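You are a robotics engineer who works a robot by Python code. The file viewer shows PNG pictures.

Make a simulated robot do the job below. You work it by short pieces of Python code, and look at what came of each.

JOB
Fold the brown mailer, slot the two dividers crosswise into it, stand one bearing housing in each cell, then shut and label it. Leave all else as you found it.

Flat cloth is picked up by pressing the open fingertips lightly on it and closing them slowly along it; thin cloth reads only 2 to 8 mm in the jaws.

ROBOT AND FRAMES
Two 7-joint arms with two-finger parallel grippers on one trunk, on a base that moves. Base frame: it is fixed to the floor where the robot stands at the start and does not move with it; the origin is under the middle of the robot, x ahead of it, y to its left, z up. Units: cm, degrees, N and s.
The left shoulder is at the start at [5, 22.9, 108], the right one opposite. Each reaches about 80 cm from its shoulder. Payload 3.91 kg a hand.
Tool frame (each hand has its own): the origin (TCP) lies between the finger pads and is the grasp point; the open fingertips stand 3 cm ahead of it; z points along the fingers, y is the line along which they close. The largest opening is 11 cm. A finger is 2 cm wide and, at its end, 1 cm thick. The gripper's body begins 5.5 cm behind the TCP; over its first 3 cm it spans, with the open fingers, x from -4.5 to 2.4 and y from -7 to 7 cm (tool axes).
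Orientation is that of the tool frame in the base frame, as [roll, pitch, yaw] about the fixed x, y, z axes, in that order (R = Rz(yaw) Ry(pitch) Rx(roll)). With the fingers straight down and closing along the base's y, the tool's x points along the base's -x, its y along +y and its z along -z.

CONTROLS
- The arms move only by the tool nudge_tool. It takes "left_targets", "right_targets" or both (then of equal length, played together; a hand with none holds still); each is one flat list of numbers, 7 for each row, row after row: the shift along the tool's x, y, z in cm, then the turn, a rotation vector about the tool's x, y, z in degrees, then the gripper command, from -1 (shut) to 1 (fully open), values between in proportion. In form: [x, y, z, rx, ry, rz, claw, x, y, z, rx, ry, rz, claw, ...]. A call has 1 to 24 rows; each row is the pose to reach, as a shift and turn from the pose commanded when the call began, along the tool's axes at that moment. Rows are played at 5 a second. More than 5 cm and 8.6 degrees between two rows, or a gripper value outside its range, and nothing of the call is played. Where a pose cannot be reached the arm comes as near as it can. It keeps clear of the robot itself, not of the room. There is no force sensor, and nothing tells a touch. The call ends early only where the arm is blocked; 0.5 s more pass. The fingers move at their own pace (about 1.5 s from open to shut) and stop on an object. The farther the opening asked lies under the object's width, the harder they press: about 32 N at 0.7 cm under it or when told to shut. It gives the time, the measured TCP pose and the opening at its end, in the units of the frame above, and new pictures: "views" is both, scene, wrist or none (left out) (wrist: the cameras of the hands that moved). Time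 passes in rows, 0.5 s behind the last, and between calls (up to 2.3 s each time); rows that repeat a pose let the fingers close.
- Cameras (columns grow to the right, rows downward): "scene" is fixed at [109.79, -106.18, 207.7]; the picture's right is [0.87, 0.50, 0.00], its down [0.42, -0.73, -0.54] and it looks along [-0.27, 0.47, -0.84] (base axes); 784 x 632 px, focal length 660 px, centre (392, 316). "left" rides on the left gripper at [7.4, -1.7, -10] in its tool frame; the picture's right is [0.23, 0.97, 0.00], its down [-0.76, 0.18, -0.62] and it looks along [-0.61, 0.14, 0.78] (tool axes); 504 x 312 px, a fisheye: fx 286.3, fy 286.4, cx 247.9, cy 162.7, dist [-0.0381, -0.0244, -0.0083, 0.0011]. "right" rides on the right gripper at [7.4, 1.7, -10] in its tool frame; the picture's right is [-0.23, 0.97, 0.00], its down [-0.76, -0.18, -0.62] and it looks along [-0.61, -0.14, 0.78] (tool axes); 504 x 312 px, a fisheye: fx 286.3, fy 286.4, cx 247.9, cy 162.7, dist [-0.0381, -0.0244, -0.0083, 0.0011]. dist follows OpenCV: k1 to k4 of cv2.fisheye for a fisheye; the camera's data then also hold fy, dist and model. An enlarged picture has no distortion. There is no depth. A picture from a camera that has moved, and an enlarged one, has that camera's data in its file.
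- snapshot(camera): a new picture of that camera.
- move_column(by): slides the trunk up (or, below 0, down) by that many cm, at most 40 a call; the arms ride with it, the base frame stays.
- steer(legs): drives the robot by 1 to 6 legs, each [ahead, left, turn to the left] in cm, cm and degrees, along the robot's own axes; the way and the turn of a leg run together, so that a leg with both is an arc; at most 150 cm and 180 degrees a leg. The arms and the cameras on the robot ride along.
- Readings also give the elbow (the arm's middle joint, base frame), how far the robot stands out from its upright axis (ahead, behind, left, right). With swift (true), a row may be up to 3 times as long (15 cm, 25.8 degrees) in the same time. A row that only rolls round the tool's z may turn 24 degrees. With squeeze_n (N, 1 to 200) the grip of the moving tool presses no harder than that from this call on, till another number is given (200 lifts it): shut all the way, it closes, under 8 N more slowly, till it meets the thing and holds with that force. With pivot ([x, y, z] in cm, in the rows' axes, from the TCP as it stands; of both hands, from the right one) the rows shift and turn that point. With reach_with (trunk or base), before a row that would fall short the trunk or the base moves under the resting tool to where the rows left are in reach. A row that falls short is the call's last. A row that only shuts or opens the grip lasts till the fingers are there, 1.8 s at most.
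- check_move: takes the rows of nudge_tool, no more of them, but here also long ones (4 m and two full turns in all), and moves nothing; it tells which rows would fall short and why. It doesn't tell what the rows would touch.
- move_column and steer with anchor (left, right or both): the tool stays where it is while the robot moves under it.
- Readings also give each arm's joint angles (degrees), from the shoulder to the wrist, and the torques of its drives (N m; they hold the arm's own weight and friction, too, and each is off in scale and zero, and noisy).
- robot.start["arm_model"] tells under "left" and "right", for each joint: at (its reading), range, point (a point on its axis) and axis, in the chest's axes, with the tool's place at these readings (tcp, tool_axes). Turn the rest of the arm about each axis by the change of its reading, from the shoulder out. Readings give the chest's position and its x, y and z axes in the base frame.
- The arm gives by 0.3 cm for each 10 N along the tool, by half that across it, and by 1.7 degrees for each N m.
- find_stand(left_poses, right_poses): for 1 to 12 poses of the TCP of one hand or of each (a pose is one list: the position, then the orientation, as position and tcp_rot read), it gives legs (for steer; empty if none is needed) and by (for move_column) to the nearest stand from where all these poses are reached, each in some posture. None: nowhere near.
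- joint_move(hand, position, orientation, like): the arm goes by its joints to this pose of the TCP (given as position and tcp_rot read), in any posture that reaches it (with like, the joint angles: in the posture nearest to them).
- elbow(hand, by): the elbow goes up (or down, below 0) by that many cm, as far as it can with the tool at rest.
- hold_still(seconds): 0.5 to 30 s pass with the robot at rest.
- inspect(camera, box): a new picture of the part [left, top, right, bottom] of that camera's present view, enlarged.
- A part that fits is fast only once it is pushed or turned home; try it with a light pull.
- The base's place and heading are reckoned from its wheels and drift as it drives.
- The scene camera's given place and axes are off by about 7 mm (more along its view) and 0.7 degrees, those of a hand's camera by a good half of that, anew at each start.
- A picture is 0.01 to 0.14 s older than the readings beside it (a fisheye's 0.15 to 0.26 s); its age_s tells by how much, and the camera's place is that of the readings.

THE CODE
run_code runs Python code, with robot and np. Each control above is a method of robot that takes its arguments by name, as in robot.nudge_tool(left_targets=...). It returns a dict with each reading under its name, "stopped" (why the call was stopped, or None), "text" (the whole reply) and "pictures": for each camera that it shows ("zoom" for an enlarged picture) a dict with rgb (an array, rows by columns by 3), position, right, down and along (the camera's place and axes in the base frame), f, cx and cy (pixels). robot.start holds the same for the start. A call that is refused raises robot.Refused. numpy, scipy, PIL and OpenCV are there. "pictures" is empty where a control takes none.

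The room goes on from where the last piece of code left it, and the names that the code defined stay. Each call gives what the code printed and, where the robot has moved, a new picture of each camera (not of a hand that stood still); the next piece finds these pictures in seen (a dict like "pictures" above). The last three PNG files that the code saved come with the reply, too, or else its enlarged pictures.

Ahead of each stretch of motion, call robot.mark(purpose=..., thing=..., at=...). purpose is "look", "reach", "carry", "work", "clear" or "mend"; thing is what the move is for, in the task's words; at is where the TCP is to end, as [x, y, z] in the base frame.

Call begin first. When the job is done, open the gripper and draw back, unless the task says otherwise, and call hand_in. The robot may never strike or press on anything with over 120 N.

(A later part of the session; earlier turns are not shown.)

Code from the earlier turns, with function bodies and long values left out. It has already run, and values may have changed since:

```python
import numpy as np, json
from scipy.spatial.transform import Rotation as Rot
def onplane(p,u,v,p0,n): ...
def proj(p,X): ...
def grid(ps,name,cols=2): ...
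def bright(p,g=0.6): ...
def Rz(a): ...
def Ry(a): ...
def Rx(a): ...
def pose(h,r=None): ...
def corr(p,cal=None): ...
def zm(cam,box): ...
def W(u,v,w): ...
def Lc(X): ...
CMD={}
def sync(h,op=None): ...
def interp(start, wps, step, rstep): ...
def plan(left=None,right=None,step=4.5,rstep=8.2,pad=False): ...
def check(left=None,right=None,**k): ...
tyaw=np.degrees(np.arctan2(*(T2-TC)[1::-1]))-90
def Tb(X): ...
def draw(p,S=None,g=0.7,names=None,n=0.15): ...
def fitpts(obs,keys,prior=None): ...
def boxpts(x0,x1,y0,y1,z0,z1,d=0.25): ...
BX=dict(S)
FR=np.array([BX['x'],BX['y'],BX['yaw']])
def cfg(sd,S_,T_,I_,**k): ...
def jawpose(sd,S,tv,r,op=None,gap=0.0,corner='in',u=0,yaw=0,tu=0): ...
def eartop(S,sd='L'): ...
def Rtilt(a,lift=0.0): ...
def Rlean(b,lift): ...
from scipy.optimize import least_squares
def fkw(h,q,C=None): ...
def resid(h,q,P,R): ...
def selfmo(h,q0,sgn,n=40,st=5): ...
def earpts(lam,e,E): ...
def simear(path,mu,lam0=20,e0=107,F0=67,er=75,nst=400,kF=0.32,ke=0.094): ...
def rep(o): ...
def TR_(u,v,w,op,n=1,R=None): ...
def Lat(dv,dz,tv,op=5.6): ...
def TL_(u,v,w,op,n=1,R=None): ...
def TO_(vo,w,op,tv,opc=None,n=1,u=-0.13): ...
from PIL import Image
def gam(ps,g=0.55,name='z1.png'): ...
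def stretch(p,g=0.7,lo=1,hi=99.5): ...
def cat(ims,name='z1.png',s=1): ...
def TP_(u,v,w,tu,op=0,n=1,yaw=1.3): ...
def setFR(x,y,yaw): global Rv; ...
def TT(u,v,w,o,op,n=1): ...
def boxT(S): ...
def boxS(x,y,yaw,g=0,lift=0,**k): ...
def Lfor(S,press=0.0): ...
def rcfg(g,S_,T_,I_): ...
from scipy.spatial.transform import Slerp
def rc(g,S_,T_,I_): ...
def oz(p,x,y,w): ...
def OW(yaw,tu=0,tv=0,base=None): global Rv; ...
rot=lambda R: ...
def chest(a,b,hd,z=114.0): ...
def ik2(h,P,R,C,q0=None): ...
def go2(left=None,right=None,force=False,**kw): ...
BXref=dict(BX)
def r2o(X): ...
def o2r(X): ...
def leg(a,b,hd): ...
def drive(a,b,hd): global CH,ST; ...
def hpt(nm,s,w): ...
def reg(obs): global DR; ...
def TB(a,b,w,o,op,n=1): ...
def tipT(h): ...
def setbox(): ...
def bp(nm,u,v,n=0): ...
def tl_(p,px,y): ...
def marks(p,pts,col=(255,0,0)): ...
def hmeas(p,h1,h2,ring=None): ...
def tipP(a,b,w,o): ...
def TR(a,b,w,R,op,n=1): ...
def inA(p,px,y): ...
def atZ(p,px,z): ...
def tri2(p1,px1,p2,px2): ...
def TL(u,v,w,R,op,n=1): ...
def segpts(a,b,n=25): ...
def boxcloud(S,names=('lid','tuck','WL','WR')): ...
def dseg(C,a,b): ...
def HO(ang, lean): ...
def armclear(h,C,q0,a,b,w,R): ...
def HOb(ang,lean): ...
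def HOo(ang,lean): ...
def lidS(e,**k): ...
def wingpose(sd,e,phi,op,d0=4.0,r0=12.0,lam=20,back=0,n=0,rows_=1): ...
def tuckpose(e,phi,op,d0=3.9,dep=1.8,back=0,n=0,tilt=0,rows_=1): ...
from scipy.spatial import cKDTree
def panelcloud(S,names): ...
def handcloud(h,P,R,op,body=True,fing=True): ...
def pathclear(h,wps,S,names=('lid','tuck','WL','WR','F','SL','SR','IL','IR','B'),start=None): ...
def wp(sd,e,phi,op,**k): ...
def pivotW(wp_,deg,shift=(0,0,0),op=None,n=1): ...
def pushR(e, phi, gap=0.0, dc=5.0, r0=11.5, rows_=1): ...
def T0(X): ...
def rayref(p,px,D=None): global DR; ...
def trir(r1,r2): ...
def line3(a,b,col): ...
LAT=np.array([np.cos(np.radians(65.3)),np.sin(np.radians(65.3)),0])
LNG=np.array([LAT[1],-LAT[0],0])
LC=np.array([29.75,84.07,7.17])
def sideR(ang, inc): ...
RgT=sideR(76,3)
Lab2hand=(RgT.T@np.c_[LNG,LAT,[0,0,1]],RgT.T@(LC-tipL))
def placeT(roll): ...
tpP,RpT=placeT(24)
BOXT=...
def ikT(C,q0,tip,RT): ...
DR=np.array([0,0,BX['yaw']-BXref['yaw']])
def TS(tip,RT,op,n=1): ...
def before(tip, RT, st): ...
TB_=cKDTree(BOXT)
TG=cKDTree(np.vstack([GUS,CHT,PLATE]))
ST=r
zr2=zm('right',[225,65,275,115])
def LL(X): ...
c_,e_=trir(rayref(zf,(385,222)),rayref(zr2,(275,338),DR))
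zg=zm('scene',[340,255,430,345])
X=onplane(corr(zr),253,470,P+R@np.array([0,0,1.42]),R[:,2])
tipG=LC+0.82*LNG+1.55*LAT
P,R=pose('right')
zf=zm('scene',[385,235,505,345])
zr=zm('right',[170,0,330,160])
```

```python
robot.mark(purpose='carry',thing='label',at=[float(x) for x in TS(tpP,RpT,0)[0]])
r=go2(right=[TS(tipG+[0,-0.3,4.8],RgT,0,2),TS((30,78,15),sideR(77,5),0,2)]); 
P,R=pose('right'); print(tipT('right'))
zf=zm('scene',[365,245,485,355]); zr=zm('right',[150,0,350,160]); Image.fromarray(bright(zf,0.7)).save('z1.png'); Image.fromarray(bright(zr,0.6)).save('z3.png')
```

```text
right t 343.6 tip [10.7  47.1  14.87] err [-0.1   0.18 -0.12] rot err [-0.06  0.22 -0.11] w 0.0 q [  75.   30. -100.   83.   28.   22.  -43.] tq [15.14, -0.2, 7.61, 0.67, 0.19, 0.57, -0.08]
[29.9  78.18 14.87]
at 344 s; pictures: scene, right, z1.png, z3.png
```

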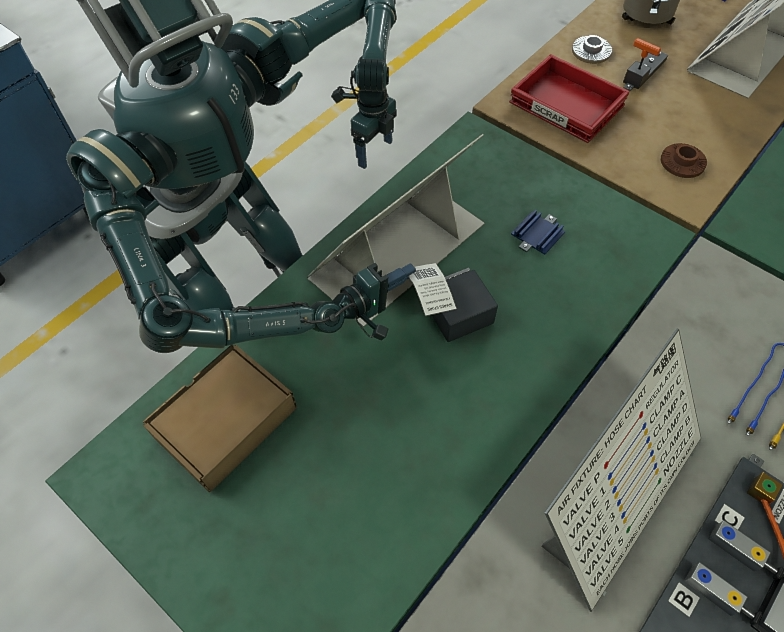

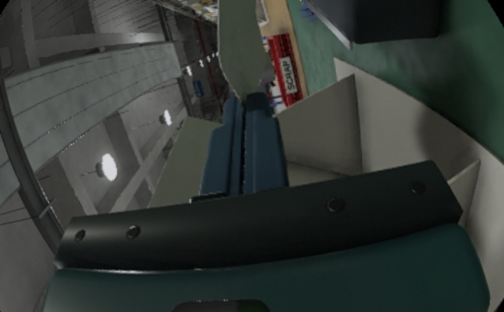

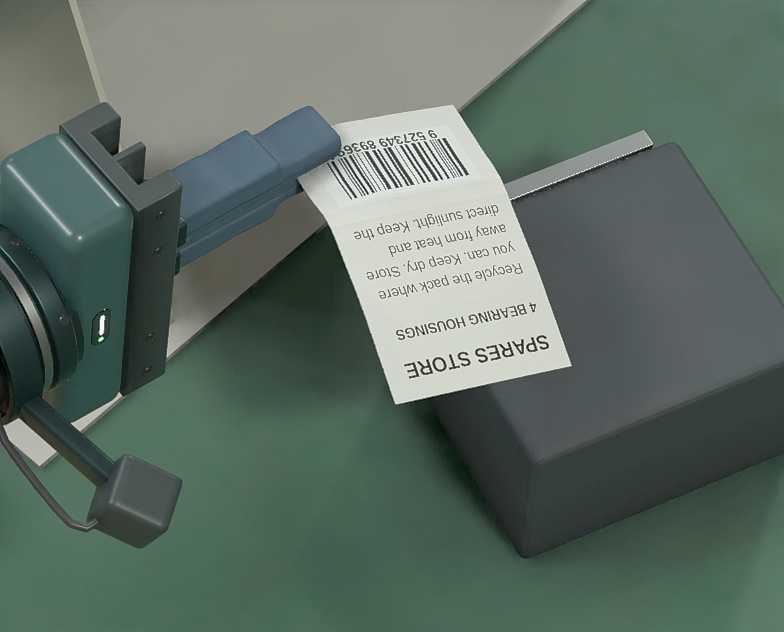

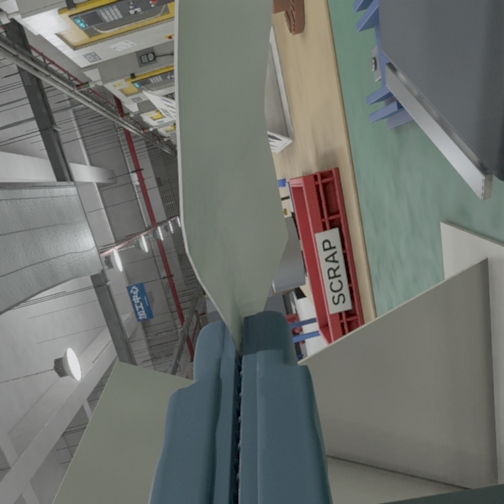

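```python
def tri3(r1,r2):
    A=np.c_[r1[1],-r2[1]];t=np.linalg.lstsq(A,r2[0]-r1[0],rcond=None)[0];a,b=r1[0]+r1[1]*t[0],r2[0]+r2[1]*t[1];return (a+b)/2,np.linalg.norm(a-b)
def inhand(X): return np.round(R.T@(r2o(X)-P-3*R[:,2]),2)
pts={}
for nm,a,b in [('h1 near',(327,218),(187,255)),('h1 far',(505,184),(286,245)),('far corner',(454,105),(262,318))]:
    X,e=tri3(rayref(zf,a),rayref(zr,b,DR)); pts[nm]=X; print(nm,inhand(X),round(e,2),T0(X))
print('expected',[np.round(Lab2hand[1]+Lab2hand[0]@np.array(x),2) for x in ((3.83,0,0),(3.83,7.7,0),(0,7.7,0))])
# end corners: on the scene rays, 7.67 from the hinge
for nm,px,k in [('end near',(395,404),'h1 near'),('end far',(571,366),'h1 far')]:
    o,d=rayref(zf,px); d=d/np.linalg.norm(d); b=d@(o-pts[k]); disc=b*b-((o-pts[k])@(o-pts[k])-7.6**2)
    print(nm,disc,[ (inhand(o+d*t).tolist(),T0(o+d*t).tolist()) for t in (-b-np.sqrt(max(disc,0)),-b+np.sqrt(max(disc,0)))])
```

```text
h1 near [ 3.31 -0.4  -2.64] 0.29 [32.54 74.9  15.49]
h1 far [2.43 1.82 4.89] 3.62 [33.33 82.21 12.62]
far corner [-0.15  0.4   4.72] 2.56 [30.81 82.75 14.05]
expected [array([ 2.99,  0.11, -2.09]), array([ 4.42, -0.29,  5.47]), array([ 0.66, -0.32,  6.18])]
end near 8.604298516678682 [([10.38, 0.81, -5.14], [38.83, 70.77, 14.49]), ([8.05, 5.54, -2.57], [37.03, 73.38, 9.55])]
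end far -20.217774957145593 [([10.23, 5.91, 4.2], [40.67, 79.43, 8.58]), ([10.23, 5.91, 4.2], [40.67, 79.43, 8.58])]
at 344 s; pictures: none, as the robot has not moved
```

```python
LW,LLn=7.68,11.5
def labpt(x,s,t):   # x: rotvec(3,deg), origin(3), hinge1, hinge2 in the hand frame (from tip); s along, t across
    Rl=Lab2hand[0]@Rot.from_rotvec(np.radians(x[:3])).as_matrix(); p=np.zeros(3); seg=LLn/3; ang=0
    for k in range(3):
        l=min(max(s-k*seg,0),seg); ang+=0 if k==0 else x[5+k]; p=p+l*np.array([np.cos(np.radians(ang)),0,-np.sin(np.radians(ang))])
    return Lab2hand[1]+x[3:6]+Rl@(p+[0,t,0])
def fitlab(obs,x0=None):
    P,R=pose('right')
    def f(x):
        out=[]
        for p,s,t,px in obs:
            X=P+3*R[:,2]+R@labpt(x,s,t); X=o2r(X)+x[8:11] if p['cam']=='scene' else X; c=corr(p); out+=list((proj(c,X)[0]-px)*np.linalg.norm(X-c['position'])/c['f'])
        return np.r_[out,x[3:6]*0.3,x[8:11]*0.3]
    s=least_squares(f,np.zeros(11) if x0 is None else x0); print(np.round(s.x,1),np.round(s.fun[:-6],2)); return s.x
xl=fitlab([(zf,0,LW,(454,105)),(zf,LLn/3,0,(327,218)),(zf,LLn/3,LW,(505,184)),(zf,LLn,0,(395,404)),(zf,LLn,LW,(571,366)),(zr,LLn/3,0,(187,255)),(zr,0,LW,(286,245)),(zr,LLn/3,LW,(267,125))])
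for s in (0,LLn/3,2*LLn/3,LLn): print([np.round(labpt(xl,s,t),2).tolist() for t in (0,LW)],[T0(o2r(P+3*R[:,2]+R@labpt(xl,s,t))).tolist() for t in (0,LW)])
```

```text
[-16.7   1.5   1.8  -0.1  -0.6  -0.    3.2  38.3   0.1  -0.5  -0.1] [-0.12  0.05  0.23  0.02 -0.11 -0.11  0.15  0.09 -0.14 -0.09  0.13  0.3  -0.02 -0.03 -0.04 -0.26]
[[-0.84, -0.58, -1.41], [0.26, 1.24, 5.97]] [[28.78, 77.05, 15.58], [31.47, 83.8, 13.11]]
[[2.94, -0.43, -2.01], [4.04, 1.39, 5.37]] [[32.33, 75.59, 15.47], [35.02, 82.35, 13.0]]
[[6.7, -0.07, -2.66], [7.8, 1.74, 4.72]] [[35.84, 74.08, 15.16], [38.53, 80.84, 12.69]]
[[9.35, 2.5, -3.69], [10.45, 4.32, 3.69]] [[38.12, 72.26, 12.67], [40.81, 79.02, 10.2]]
at 344 s; pictures: none, as the robot has not moved
```

```python
zf2=zm('scene',[402,256,464,322]); zr2=zm('right',[200,0,300,105]); Image.fromarray(bright(zf2,0.8)).save('z1.png'); Image.fromarray(bright(zr2,0.7)).save('z2.png')
```

```text
at 344 s; pictures: z1.png, z2.png
```

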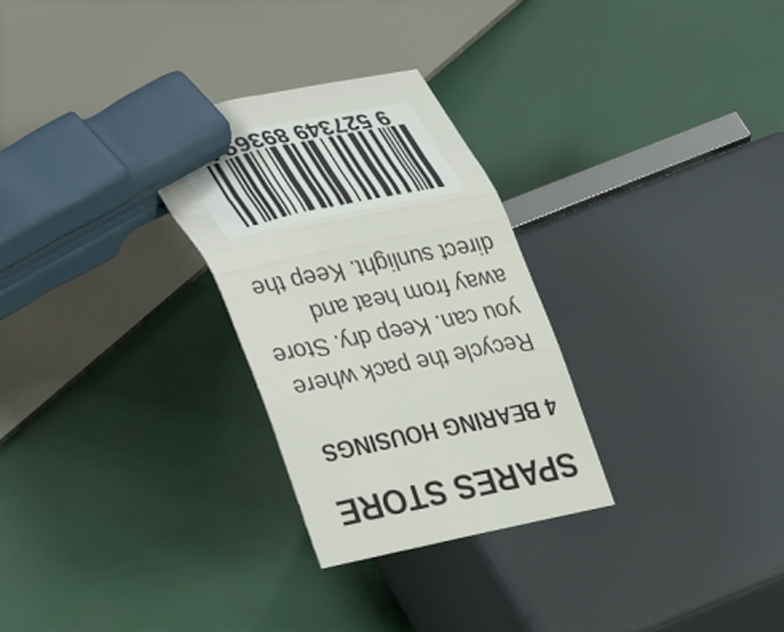

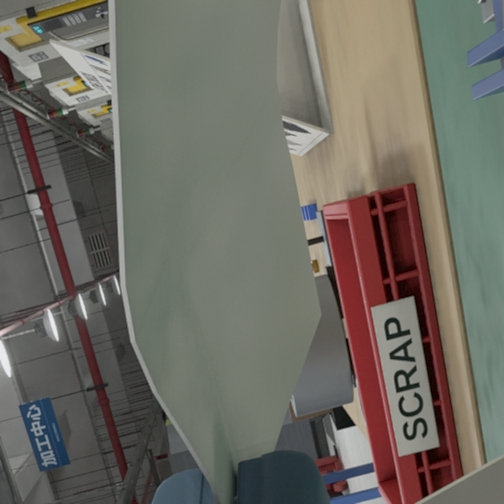

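```python
def plane2(p,a,b,D=None):
    o,d1=rayref(p,a,D); _,d2=rayref(p,b,D); return o,np.cross(d1,d2)
def hitp(r_,pl_): o,d=r_; return o+d*((pl_[0]-o)@pl_[1])/(d@pl_[1])
# scene-to-hand offset from the upper fingertip
Xo=o2r(P+R@np.array([1,-0.05,3])); print('finger model',T0(Xo),'seen',T0(oz(zf2,229,146,Xo[2]-80)))
for nm,sc,rc in [('near',((213,271),(322,568)),[(133,343),(119,200),(115,100),(114,0)]),('far2',((500,197),(615,504)),[(278,90),(280,0)]),('far1',((417,69),(500,197)),[(320,320),(296,200),(278,90)])]:
    pl_=plane2(zf2,*sc); print(nm,[inhand(hitp(rayref(zr2,px,DR),pl_)).tolist() for px in rc])
print('far corner',[ (inhand(X),round(e,2)) for X,e in [tri3(rayref(zf2,(417,69)),rayref(zr2,(320,320),DR))]])
pn=plane2(zr2,(119,200),(114,0),DR); pf=plane2(zr2,(278,90),(280,0),DR)
A,B=hitp(rayref(zf2,(322,568)),pn),hitp(rayref(zf2,(615,504)),pf); print('end near',inhand(A),T0(A),'end far',inhand(B),T0(B),np.linalg.norm(A-B))
```

```text
finger model [30.88 77.95 14.92] seen [30.61 77.91 14.92]
near [[3.52, -0.31, -2.75], [4.87, 0.02, -3.18], [5.64, 0.25, -3.41], [6.29, 0.46, -3.59]]
far2 [[4.09, 1.38, 5.02], [5.2, 1.64, 4.66]]
far1 [[0.44, 1.34, 5.68], [2.51, 1.33, 5.25], [4.1, 1.38, 4.94]]
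far corner [(array([0.5 , 1.35, 5.66]), np.float64(0.09))]
end near [ 9.99  1.63 -4.67] [38.55 71.24 13.63] end far [11.54  3.14  2.57] [41.65 77.78 11.48] 7.549440284583187
at 344 s; pictures: none, as the robot has not moved
```

```python
Fa,Fb=np.array([0.5,1.35,5.66]),np.array([11.54,3.14,2.57]); Na,Nb=np.array([-0.3,0,-1.85]),np.array([10.0,1.63,-4.67])
def lidtop(u,v=0): return 7.76+(u-8.7)*np.tan(np.radians(1.5))
def layR(rollx,slope=1.0):
    e=(Fb-Fa)/np.linalg.norm(Fb-Fa); up=np.array([0,-1.,0]); up-=e*(up@e); up/=np.linalg.norm(up); Hh=np.c_[e,np.cross(up,e),up]  # label frame in hand
    return Rz(FR[2])@Ry(slope)@Rx(-rollx)@Hh.T
def laypose(rollx,lift,du=0,dv=0,slope=0.0,op=0,n=1):
    R=layR(rollx,slope); mid=W(0.45+du,3.84+dv,lidtop(0.45)+lift); tip=mid-R@((Fa+Fb)/2)
    return (tip-3*R[:,2],R,op,n)
BODY=np.vstack([boxpts(-2.4,2.4,-5.8,5.8,-10.5,-5.5,0.5),boxpts(-4.5,-2.4,-1.8,1.8,-11,-6,0.6),boxpts(6.5,10.5,-0.1,3.5,-13,-9,0.6),boxpts(-4,4,-4,4,-23,-10.5,1.0)])
BC=cKDTree(panelcloud(BX,['lid','SL','SR','F','B','TL','TR']))
for rx in (10,15,20,25,30):
    P_,R_,_,_=laypose(rx,0); t=P_+3*R_[:,2]
    print(rx,'tip',np.round(Lc(t),2),'incl',round(np.degrees(np.arcsin(-R_[2,2])),1),'near',np.round(Lc(t+R_@Na),1),np.round(Lc(t+R_@Nb),1),'body clr',round(BC.query(BODY@R_.T+P_)[0].min(),2), 'low',round((BODY@R_.T+P_)[:,2].min()-80,2))
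hov=laypose(15,3.0)
sl=Slerp([0,1],Rot.from_matrix([CMD['right'][1],hov[1]]))
Rw=[TR(26,60,17,sl(0.25).as_matrix(),0),TR(18,40,16.5,sl(0.75).as_matrix(),0),hov[:3]+(3,)]
check(right=Rw+[laypose(20,0)])
q=np.array(ST['right_joint angles'],float)
for P_,R_,o in interp(CMD['right'],Rw+[laypose(20,0)],4.5,8.2):
    q,er,pts=ik2('right',P_,R_,ST,q); T=np.array([Tb(o2r(p))-[0,0,0.2] for p in pts]); H=np.array([Tb(o2r(p))-[0,0,0.2] for p in (BODY[::5]@R_.T+P_)])
    print(np.round(q).astype(int),round(er,2),np.round(T[3]),'arm-box',round(dseg(BOXT,T[3],T[5]),1),'hand-box',round(TB_.query(H)[0].min(),1),'hand-chart',round(TG.query(H)[0].min(),1),'label low',round((P_+3*R_[:,2]+R_@Fb)[2]-80,1))
```

```text
10 tip [-4.53 -1.4   9.99] incl 12.0 near [-4.3 -3.2 10.3] [ 6.5 -3.2 10.4] body clr 0.03 low 5.87
15 tip [-4.53 -1.17 10.43] incl 16.8 near [-4.3 -3.  10.9] [ 6.5 -2.9 11. ] body clr 0.07 low 7.18
20 tip [-4.53 -0.9  10.86] incl 21.6 near [-4.3 -2.6 11.5] [ 6.5 -2.6 11.5] body clr 0.92 low 8.49
25 tip [-4.53 -0.59 11.26] incl 26.4 near [-4.3 -2.3 12.1] [ 6.5 -2.2 12.1] body clr 2.23 low 9.8
30 tip [-4.53 -0.25 11.63] incl 31.2 near [-4.3 -1.8 12.6] [ 6.5 -1.8 12.6] body clr 3.54 low 11.05
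14 rows: every row is in reach
[  78   36 -104   86   26   26  -40] 0.0 [ 8. 31. 29.] arm-box 13.3 hand-box 8.8 hand-chart 6.4 label low 12.1
[  80   41 -107   88   24   30  -38] 0.0 [ 7. 28. 30.] arm-box 12.3 hand-box 7.4 hand-chart 6.9 label low 12.5
[  83   46 -110   90   21   34  -36] 0.0 [ 6. 26. 31.] arm-box 11.5 hand-box 7.5 hand-chart 9.0 label low 13.0
[  86   51 -113   91   18   39  -34] 0.0 [ 4. 24. 33.] arm-box 11.8 hand-box 7.5 hand-chart 12.0 label low 13.4
[  88   56 -115   92   15   45  -32] 0.0 [ 2. 22. 33.] arm-box 12.4 hand-box 6.2 hand-chart 15.2 label low 13.9
[  91   60 -118   91   11   52  -30] 0.0 [ 0. 20. 34.] arm-box 12.8 hand-box 5.4 hand-chart 19.0 label low 13.8
[  93   65 -120   90    6   59  -29] 0.0 [-1. 19. 34.] arm-box 13.1 hand-box 4.9 hand-chart 22.9 label low 13.8
[  94   68 -122   87    2   67  -28] 0.0 [-3. 18. 35.] arm-box 13.5 hand-box 5.2 hand-chart 26.8 label low 13.7
[  96   72 -123   84   -2   75  -28] 0.0 [-5. 17. 35.] arm-box 13.9 hand-box 5.3 hand-chart 30.5 label low 13.7
[  96   74 -123   80   -5   83  -29] 0.0 [-6. 17. 35.] arm-box 14.1 hand-box 5.4 hand-chart 34.3 label low 13.6
[  95   75 -124   75   -7   90  -32] 0.0 [-6. 16. 35.] arm-box 13.9 hand-box 4.6 hand-chart 37.4 label low 12.6
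[  94   75 -125   70   -9   96  -36] 0.0 [-6. 16. 34.] arm-box 14.4 hand-box 3.8 hand-chart 40.4 label low 11.6
[  92   75 -126   64  -11  102  -41] 0.0 [-6. 16. 34.] arm-box 15.4 hand-box 2.7 hand-chart 43.5 label low 10.5
[  92   74 -127   65  -14   98  -41] 0.0 [-6. 17. 34.] arm-box 14.2 hand-box 1.1 hand-chart 42.7 label low 7.5
at 344 s; pictures: scene
```

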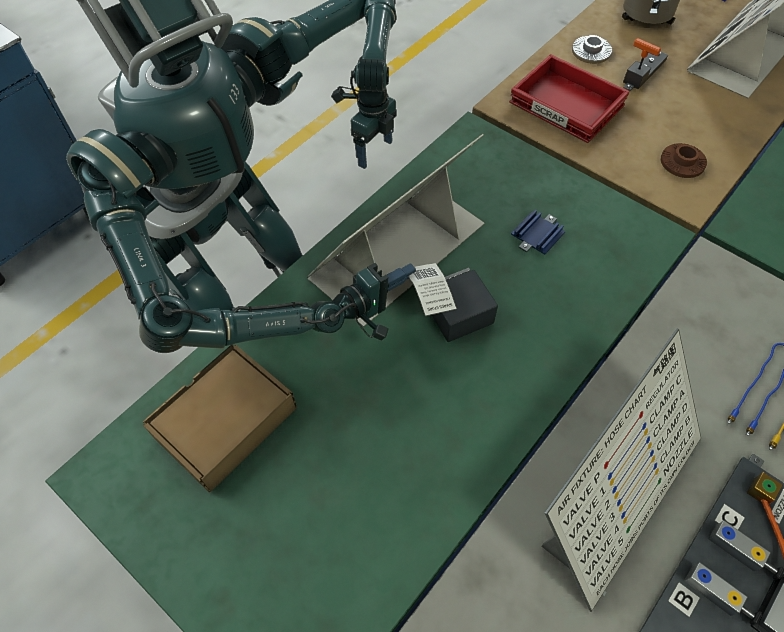

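```python
hov=laypose(19,2.5); Rw[-1]=hov[:3]+(4,)
r=go2(right=Rw); P,R=pose('right'); print(np.round(Tb(o2r(ST['right_elbow']))))
zf=zm('scene',[130,335,310,500]); zr=zm('right',[150,0,450,200]); Image.fromarray(bright(zf,0.7)).save('z1.png'); Image.fromarray(bright(zr,0.7)).save('z2.png')
```

```text
right t 346.8 tip [-4.7  -1.   13.58] err [-0.17 -0.05  0.31] rot err [-0.05  0.11 -0.01] w 0.0 q [  94.   77. -123.   68.  -16.  100.  -36.] tq [8.85, -1.28, 6.16, -0.92, 0.74, 0.29, -0.07]
[-7. 16. 35.]
at 347 s; pictures: scene, right, z1.png, z2.png
```

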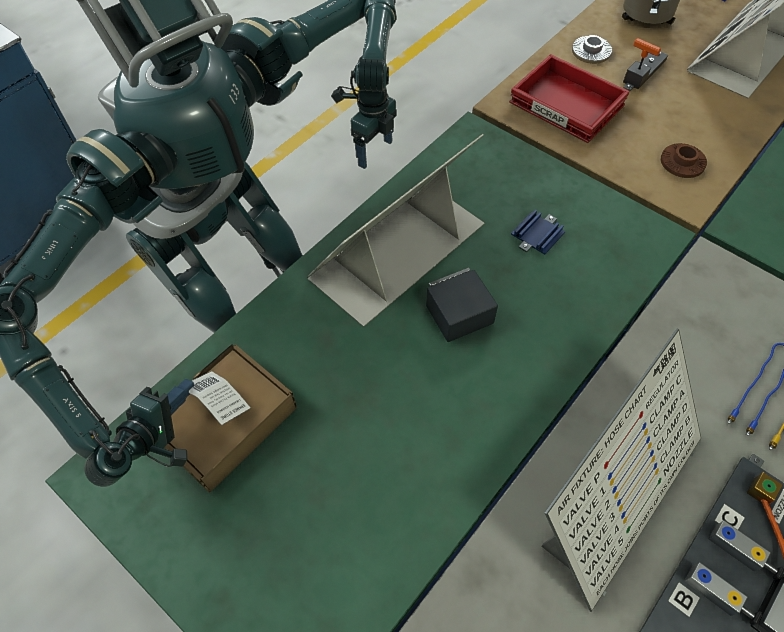

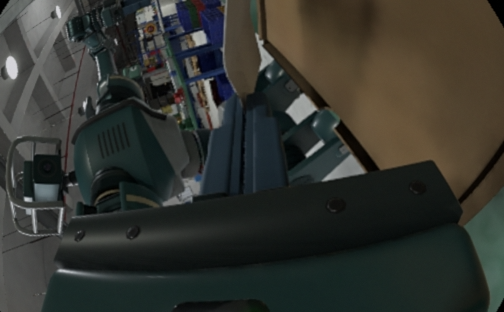

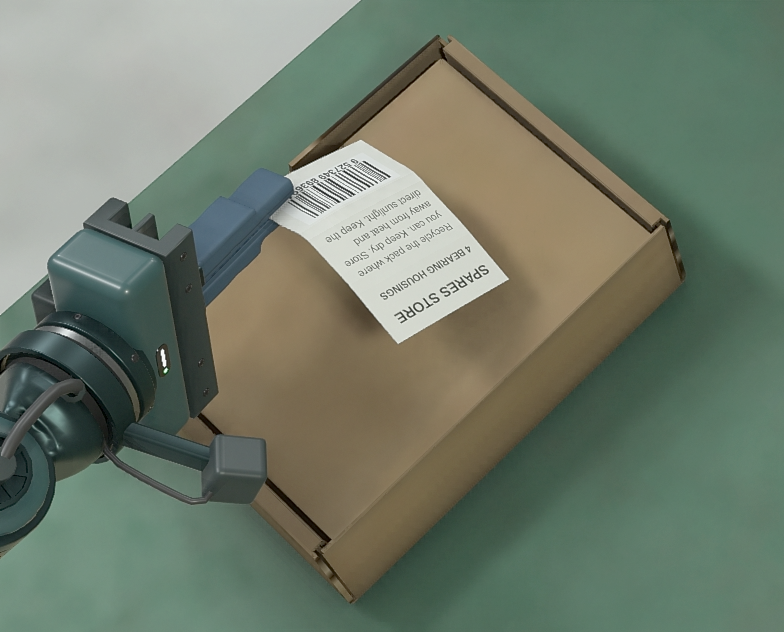

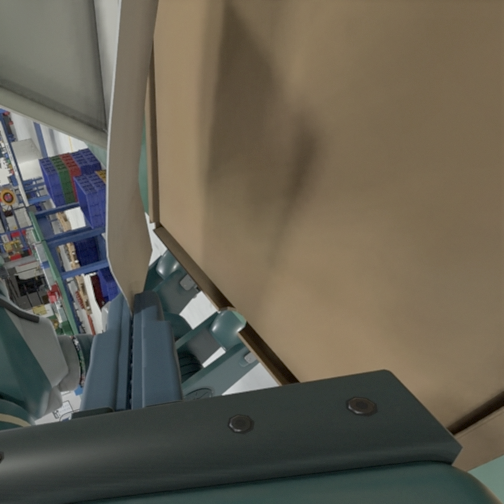

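```python
Sb=dict(BX); keep=dict(BX); BX.update(BXref)
fitpts([(zf,'base',(8.5,-11.9,-0.15),(355,602)),(zf,'base',(8.5,11.9,-0.15),(684,283)),(zf,'SL',(-8.5,19.25,-0.15),(450,37)),(zf,'lid',(32.2,10.8,-0.15),(441,60)),(zf,'SR',(8.5,-19.25,-0.15),(314,551))],['x','y','yaw','lid'])
Sb=dict(BX); BX.update(keep); BXref.update(x=Sb['x'],y=Sb['y'],yaw=Sb['yaw']); print('lid elevation',180-Sb['B']-Sb['lid'])
def BF(X): return np.round((np.array(X)-[Sb['x'],Sb['y'],80])@Rz(Sb['yaw']),2)
X,e=tri3(rayref(zf,(361,140)),rayref(zr,(150,253),DR)); print('far corner',BF(X),inhand(X),round(e,2))
X,e=tri3(rayref(zf,(299,230)),rayref(zr,(107,248),DR)); print('h1 near',BF(X),inhand(X),round(e,2))
pn=plane2(zr,(108,120),(121,0),DR); pf=plane2(zr,(145,130),(158,0),DR)
for nm,px,pl_ in (('end near',(398,343),pn),('end far',(509,280),pf),('h1 far',(412,172),pf)):
    X=hitp(rayref(zf,px),pl_); print(nm,BF(X),inhand(X))
Xo=o2r(P+R@np.array([1,-0.05,3])); print('finger model',BF(Xo),'seen',BF(oz(zf,293,190,Xo[2]-80)), 'odometry frame',np.round(Lc(r2o(Xo)),2))
```

```text
{'x': np.float64(51.84), 'y': np.float64(-77.68), 'yaw': np.float64(-10.86), 'lid': np.float64(95.01)} res cm [-0.15  0.12  0.06 -0.25 -0.01 -0.24  0.13 -0.06 -0.02  0.35]
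lid elevation -1.9452276695262185
far corner [-5.38  3.89 10.67] [0.65 1.04 5.59] 0.07
h1 near [-0.98 -1.98 14.74] [ 3.3  -0.21 -2.28] 1.04
end near [ 6.03 -2.8  13.45] [ 9.66  2.33 -4.41]
end far [5.87 3.68 9.74] [11.27  3.68  2.75]
h1 far [-1.82  4.33 10.89] [4.19 1.23 4.97]
finger model [-3.74 -0.67 13.68] seen [-4.04 -0.77 13.68] odometry frame [-3.76 -0.68 13.68]
at 347 s; pictures: none, as the robot has not moved
```

```python
Rw=[TL(-4.4,-0.75,11.3,layR(23,-1.5),0,2),TL(-4.4,-1.0,10.3,layR(25,-1.5),0,2),TL(-4.45,-1.25,9.7,layR(26,-1.5),0,1)]
for P_,R_,_,_ in Rw: print(round(BC.query(BODY@R_.T+P_)[0].min(),2))
r=go2(right=Rw); P,R=pose('right')
zf=zm('scene',[150,345,300,480]); zr=zm('right',[150,0,400,180]); Image.fromarray(bright(zf,0.7)).save('z1.png'); Image.fromarray(bright(zr,0.7)).save('z2.png')
```

```text
1.93
1.29
0.87
right t 348.2 tip [-4.39 -1.28  9.9 ] err [ 0.05 -0.02  0.21] rot err [-0.23  0.14 -0.26] w 0.0 q [  92.   76. -123.   69.  -22.   94.  -37.] tq [8.95, 0.03, 6.47, -0.81, 0.66, 0.26, -0.07]
at 348 s; pictures: scene, right, z1.png, z2.png
```

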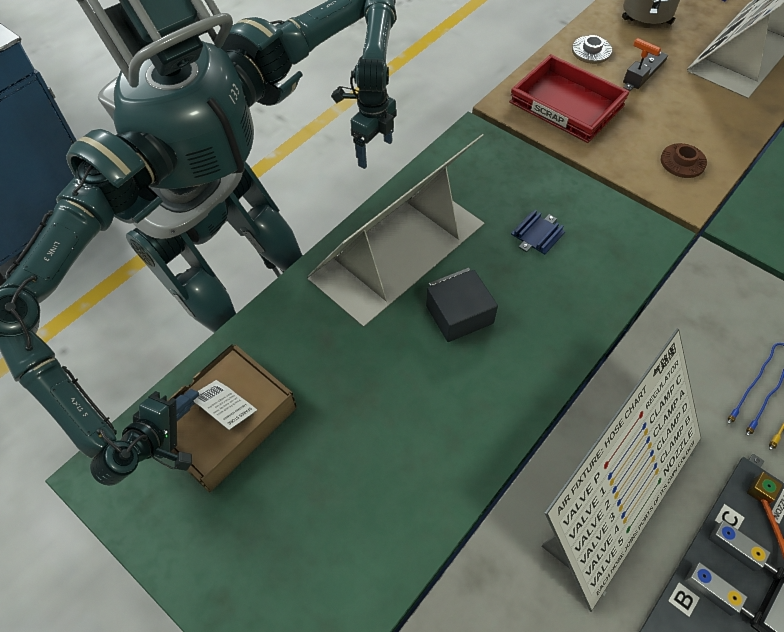

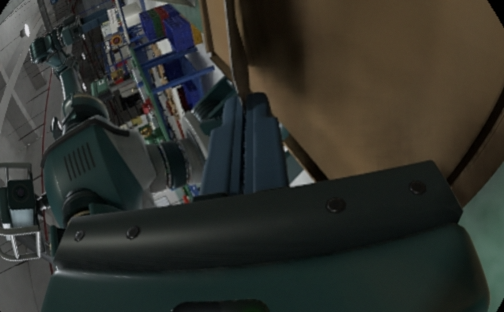

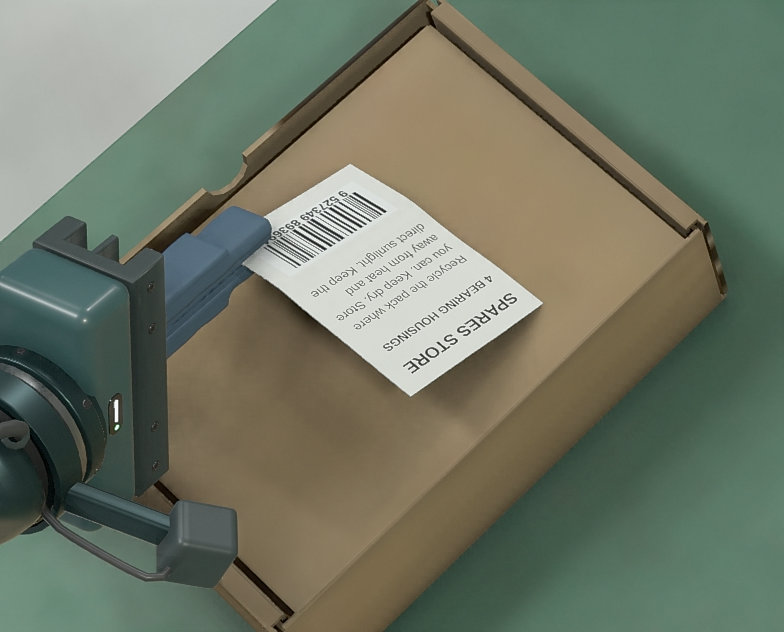

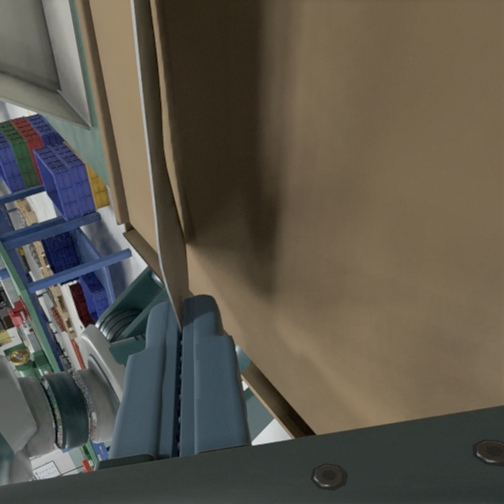

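```python
for nm,px,w in (('far corner',(351,164),7.35),('h1 far',(412,204),7.6),('end far',(543,303),7.7),('end far hi',(543,303),8.2)): print(nm,BF(oz(zf,*px,w)))
X,e=tri3(rayref(zf,(351,164)),rayref(zr,(187,243),DR)); print(BF(X),e)
pf=plane2(zr,(165,100),(157,0),DR); pn=plane2(zr,(140,100),(133,0),DR); print(BF(hitp(rayref(zf,(543,303)),pf)),BF(hitp(rayref(zf,(411,396)),pn)))
```

```text
far corner [-5.13  3.85  7.35]
h1 far [-1.54  4.23  7.6 ]
end far [6.16 4.7  7.7 ]
end far hi [6.39 4.6  8.2 ]
[-5.29  3.92  7.03] 0.035852791347423446
[5.87 4.82 7.09] [ 6.57 -2.17 10.79]
at 348 s; pictures: none, as the robot has not moved
```

```python
P0,R0,_=CMD['right']; piv=W(-5.2,3.87,7.3); A=Rz(-4)
r=go2(right=[(piv+A@(P0-piv)+Rz(FR[2])@np.array([-0.1,0,0]),A@R0,0,2)]); P,R=pose('right')
zf=zm('scene',[150,345,300,480]); Image.fromarray(bright(zf,0.7)).save('z1.png')
```

```text
right t 348.9 tip [-4.89 -1.2   9.78] err [0.03 0.09 0.09] rot err [-0.2   0.06  0.04] w 0.0 q [  93.   80. -123.   72.  -22.   90.  -35.] tq [8.37, -0.85, 6.75, -0.74, 0.89, 0.23, -0.08]
at 349 s; pictures: scene, right, z1.png
```

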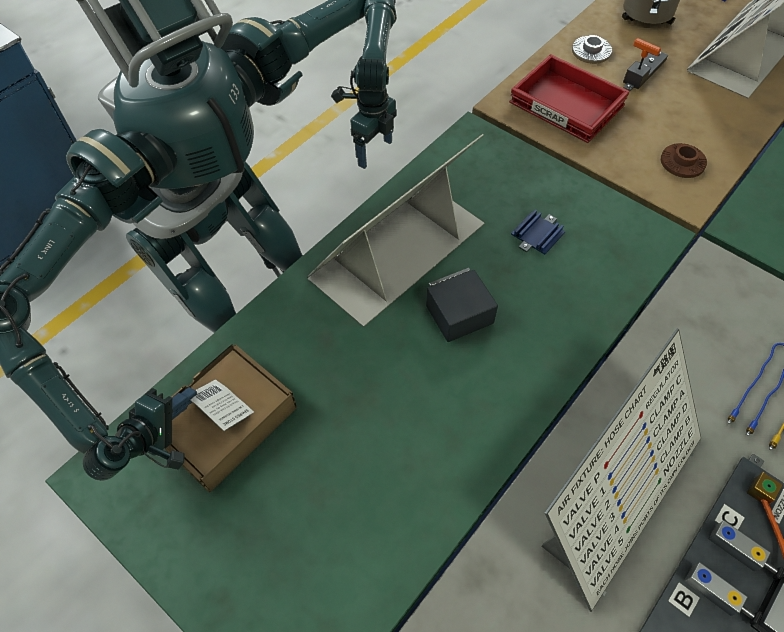

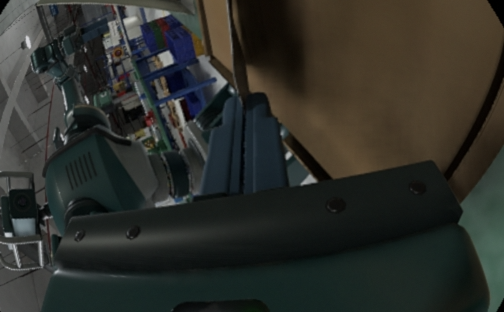

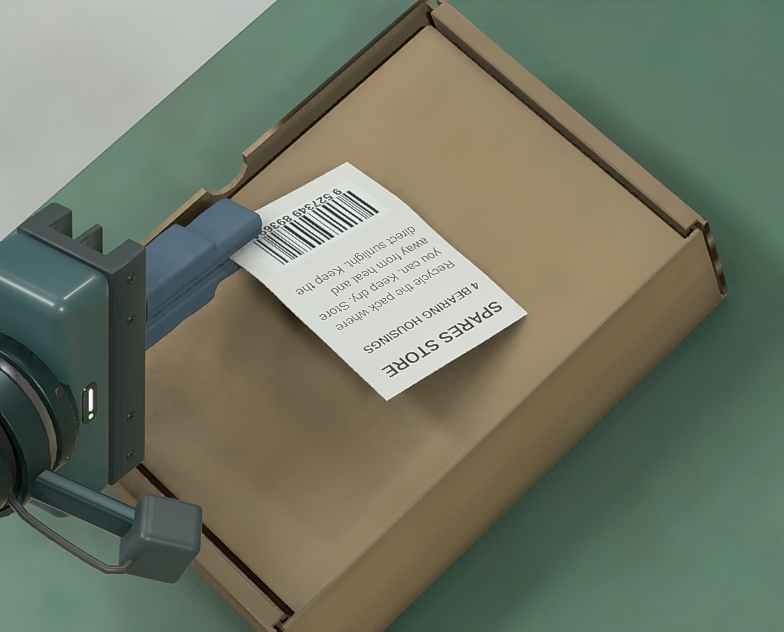

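```python
print(BF(oz(zf,347,162,7.35)),BF(oz(zf,527,314,7.7)))
P0,R0,_=CMD['right']
robot.mark(purpose='clear',thing='label',at=[float(x) for x in P0-R0[:,2]*4.4])
r=go2(right=[(P0,R0,2.2,1),(P0-R0[:,2]*4.4,R0,2.2,1)]); P,R=pose('right')
zf=zm('scene',[150,345,300,480]); zr=zm('right',[150,0,400,180]); Image.fromarray(bright(zf,0.7)).save('z1.png'); Image.fromarray(bright(zr,0.7)).save('z2.png')
```

```text
[-5.33  3.8   7.35] [6.02 3.92 7.7 ]
right t 350.2 tip [-4.31 -4.94 11.82] err [-0.26  0.15  0.08] rot err [-0.3   0.04 -0.06] w 2.23 q [  93.   79. -121.   64.  -22.   98.  -36.] tq [8.46, -1.0, 6.38, -1.08, 0.66, 0.43, -0.07]
at 350 s; pictures: scene, right, z1.png, z2.png
```

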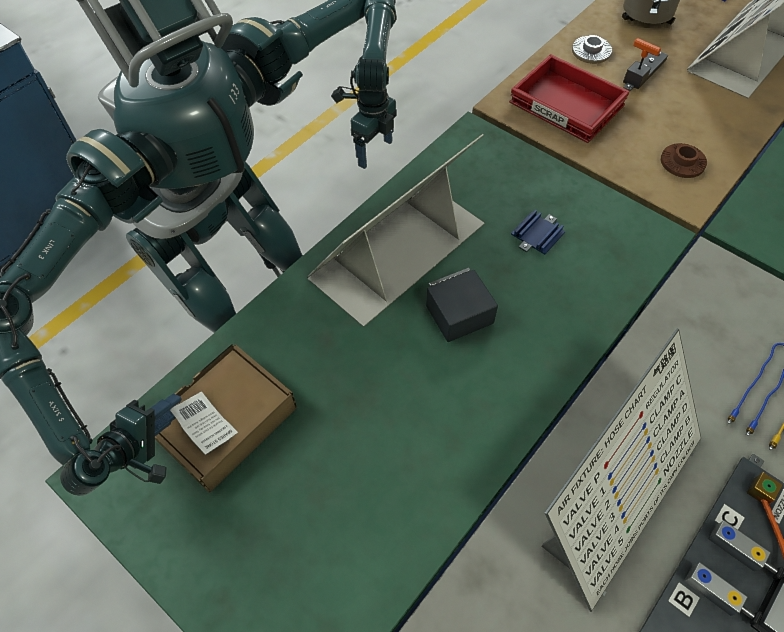

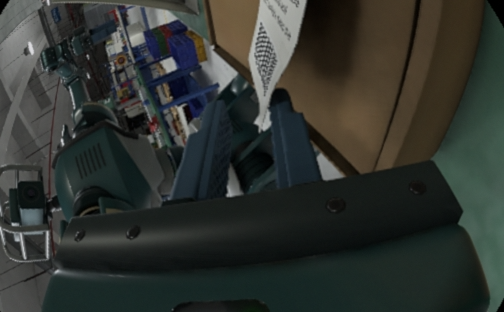

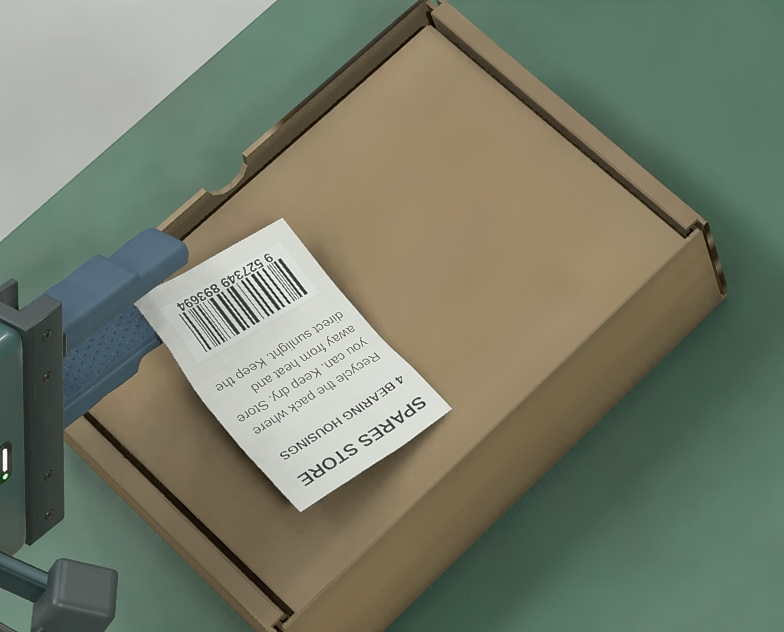

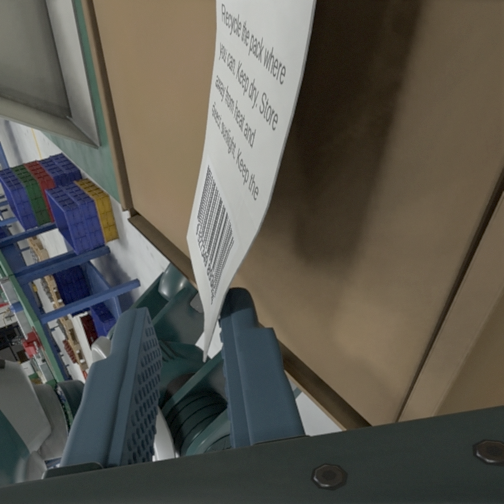

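```python
for nm,a,b in (('near corner',(135,300),(205,360)),('far corner',(283,218),(188,240))):
    X,e=tri3(rayref(zf,a),rayref(zr,b,DR)); print(nm,inhand(X),BF(X),round(e,2))
pn=plane2(zr,(216,315),(250,245),DR); print('edge',inhand(hitp(rayref(zf,(161,343)),pn)))
zr2=zm('right',[230,60,310,140]); Image.fromarray(bright(zr2,0.7)).save('z2.png')
```

```text
near corner [-0.55  0.59 -1.79] [-4.42 -6.86 12.12] 0.02
far corner [0.79 0.34 5.65] [-4.58 -0.03  8.89] 0.14
edge [ 1.39  1.35 -2.49]
at 350 s; pictures: z2.png
```

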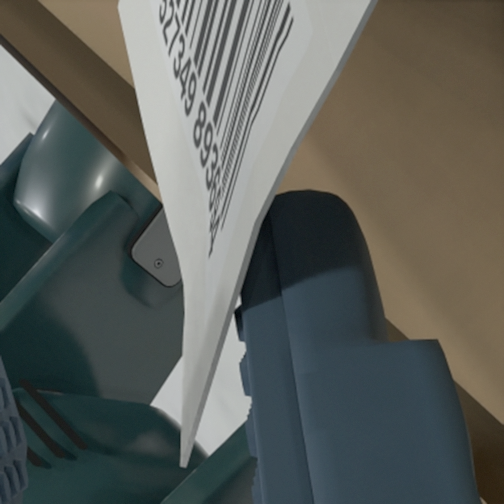

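```python
P0,R0,_=CMD['right']
robot.mark(purpose='mend',thing='label',at=[float(x) for x in hov[0]])
R1=Rz(-2)@layR(20,-1.5)
r=go2(right=[(P0,R0,0,1),(P0+np.array([0,0,1.8]),R0,0,2),TL(-4.7,-1.1,13.4,R1,0,2)]); P,R=pose('right')
zf=zm('scene',[150,335,300,470]); zr=zm('right',[150,0,400,180]); Image.fromarray(bright(zf,0.7)).save('z1.png'); Image.fromarray(bright(zr,0.7)).save('z2.png')
import inspect as _i; print(leg(-26,42,0))
```

```text
right t 352.3 tip [-5.02 -1.12 13.5 ] err [-0.32 -0.02  0.11] rot err [-0.17 -0.11  0.1 ] w 0.0 q [  92.   80. -119.   71.  -19.   97.  -35.] tq [7.86, -0.58, 6.41, -1.22, 0.81, 0.37, -0.13]
[-1.5, -25.3, -4.8]
at 352 s; pictures: scene, right, z1.png, z2.png
```

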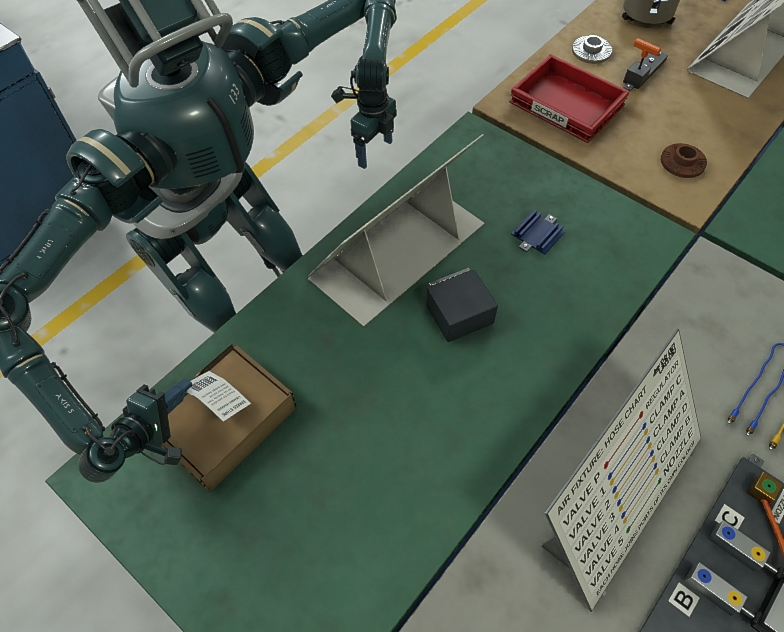

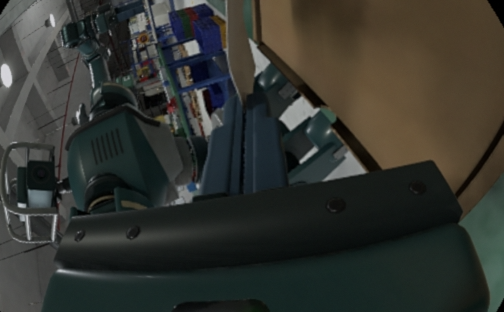

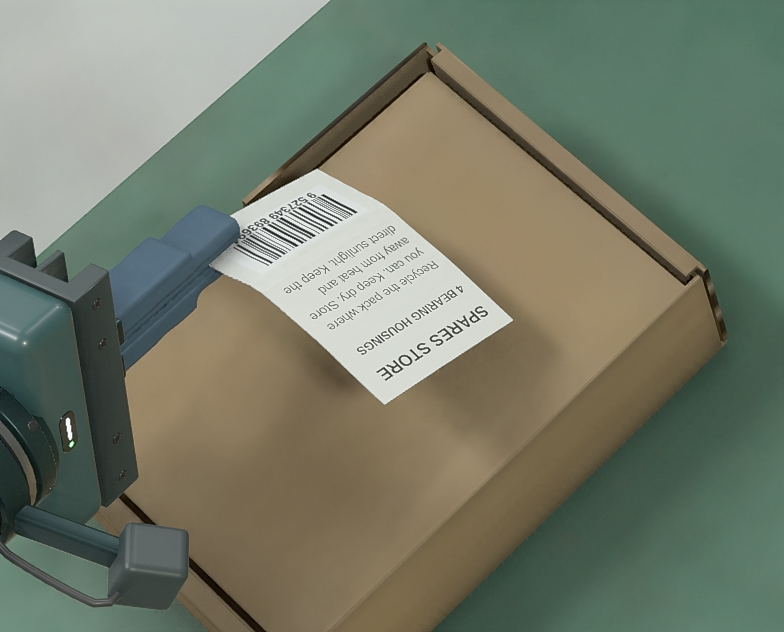

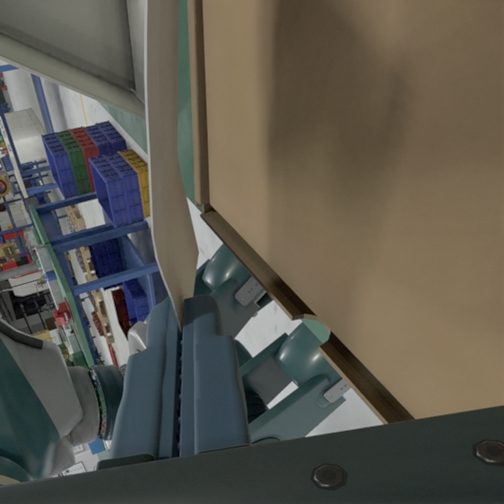

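```python
l=leg(-26,41,0); opL=CMD['left'][2]
r=robot.steer(legs=[l],anchor='right'); ST=r; sync('left',opL); sync('right',0); print(r['stopped'],r['clock'])
x,y,h=r['robot x, y, heading']; print(np.round(Tb(o2r([x,y,80]))[:2],1),round(h-tyaw-DR[2],1),tipT('left'),np.round(r['right_joint angles']),np.round(Tb(o2r(r['right_elbow']))))
P,R=pose('right'); print(Lc(P+3*R[:,2]))
zf=zm('scene',[150,335,300,470]); zr=zm('right',[150,0,504,260]); Image.fromarray(bright(zf,0.7)).save('z1.png'); Image.fromarray(draw(zr,g=0.7,names=['lid','F','SL','SR'],n=-0.15)).save('z2.png')
```

```text
None 358.2
[-25.7  40.4] 0.5 [ 4.44 68.76 16.11] [  90.   58. -115.  101.  -15.   54.  -19.] [-2. -8. 34.]
[-4.91 -1.43 13.57]
at 358 s; pictures: scene, left, z1.png, z2.png
```

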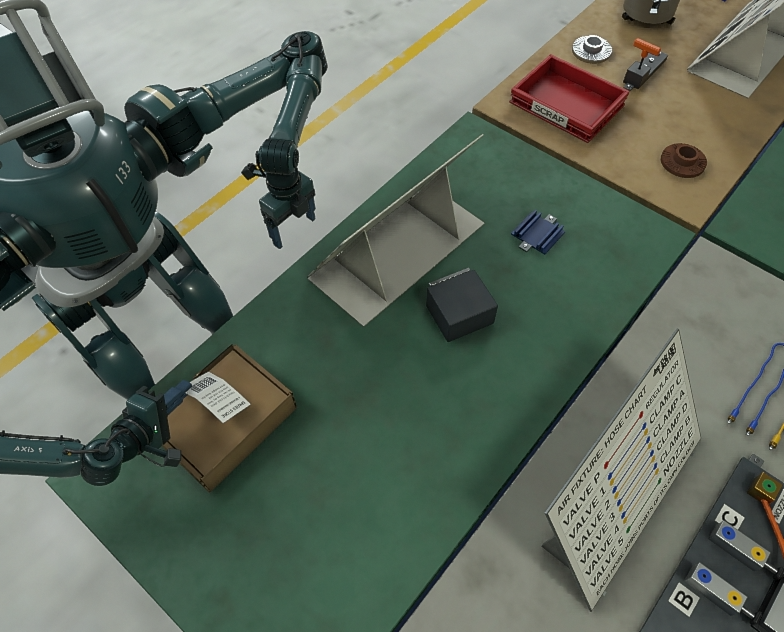

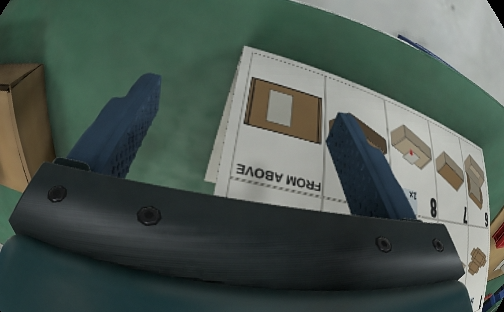

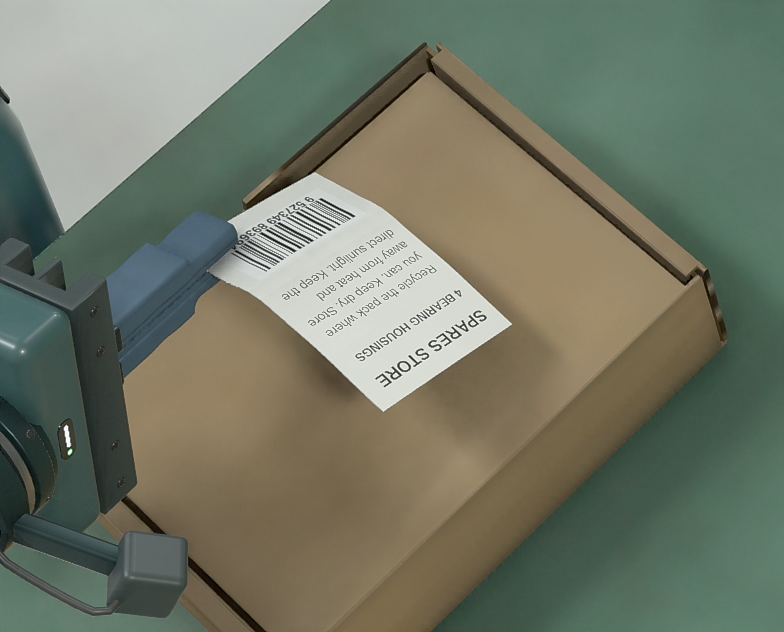

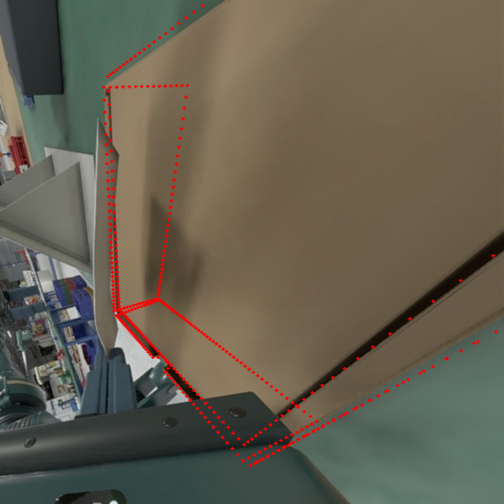

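```python
zc8=zm('left',[385,115,455,215]); print(BF(oz(zf,318,173,10.6)),BF(oz(zf,512,324,9.8)))
Rw=[(CMD['right'][0],CMD['right'][1],0,6),TL(-4.55,-0.8,11.3,Rz(-2.5)@layR(23,-1.5),0,2),TL(-4.6,-1.05,10.3,Rz(-2.5)@layR(25,-1.5),0,2),TL(-4.65,-1.25,9.7,Rz(-2.5)@layR(26,-1.5),0,1)]
Lw=[TT(-4,15,15,(0,0,0),2),TT(0.5,5,13.5,(0,0,0),0),TT(1.2,2.8,11.3,(0,0,0),0,2)]
S_,n_=plan(Lw,Rw); print([round(float(cKDTree(handcloud('right',*b[:2],0.1)).query(handcloud('left',*a[:2],max(a[2],0.1))[::3])[0].min()),1) for a,b in zip(S_['left'],S_['right'])])
robot.mark(purpose='carry',thing='label',at=[float(x) for x in Rw[-1][0]])
r=go2(left=Lw,right=Rw)
zf=zm('scene',[150,345,300,480]); zl=zm('left',[100,0,360,170]); Image.fromarray(bright(zf,0.7)).save('z1.png'); grid([bright(zl,0.7),bright(zc8,0.7)],'z2.png',2)
```

```text
[-5.73  3.5  10.6 ] [5.3  4.24 9.8 ]
[30.1, 26.2, 22.5, 18.8, 15.5, 12.5, 10.1, 6.4, 3.1, 1.9, 1.4]
left t 360.8 tip [ 1.16  2.83 11.2 ] err [-0.05  0.02 -0.1 ] rot err [ 0.2  -0.1   0.06] w 0.01 q [  98.    0. -103.   77.  -79.   79. -107.] tq [18.4, 1.98, 3.23, 0.32, -0.04, 0.08, 0.16]
right t 360.8 tip [-4.59 -1.24  9.62] err [ 0.05  0.01 -0.08] rot err [-0.1   0.08 -0.16] w 0.0 q [  90.   56. -118.  100.  -20.   50.  -16.] tq [11.08, -0.1, 7.11, 0.06, 0.64, 0.04, -0.16]
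at 361 s; pictures: scene, right, left, z1.png, z2.png
```

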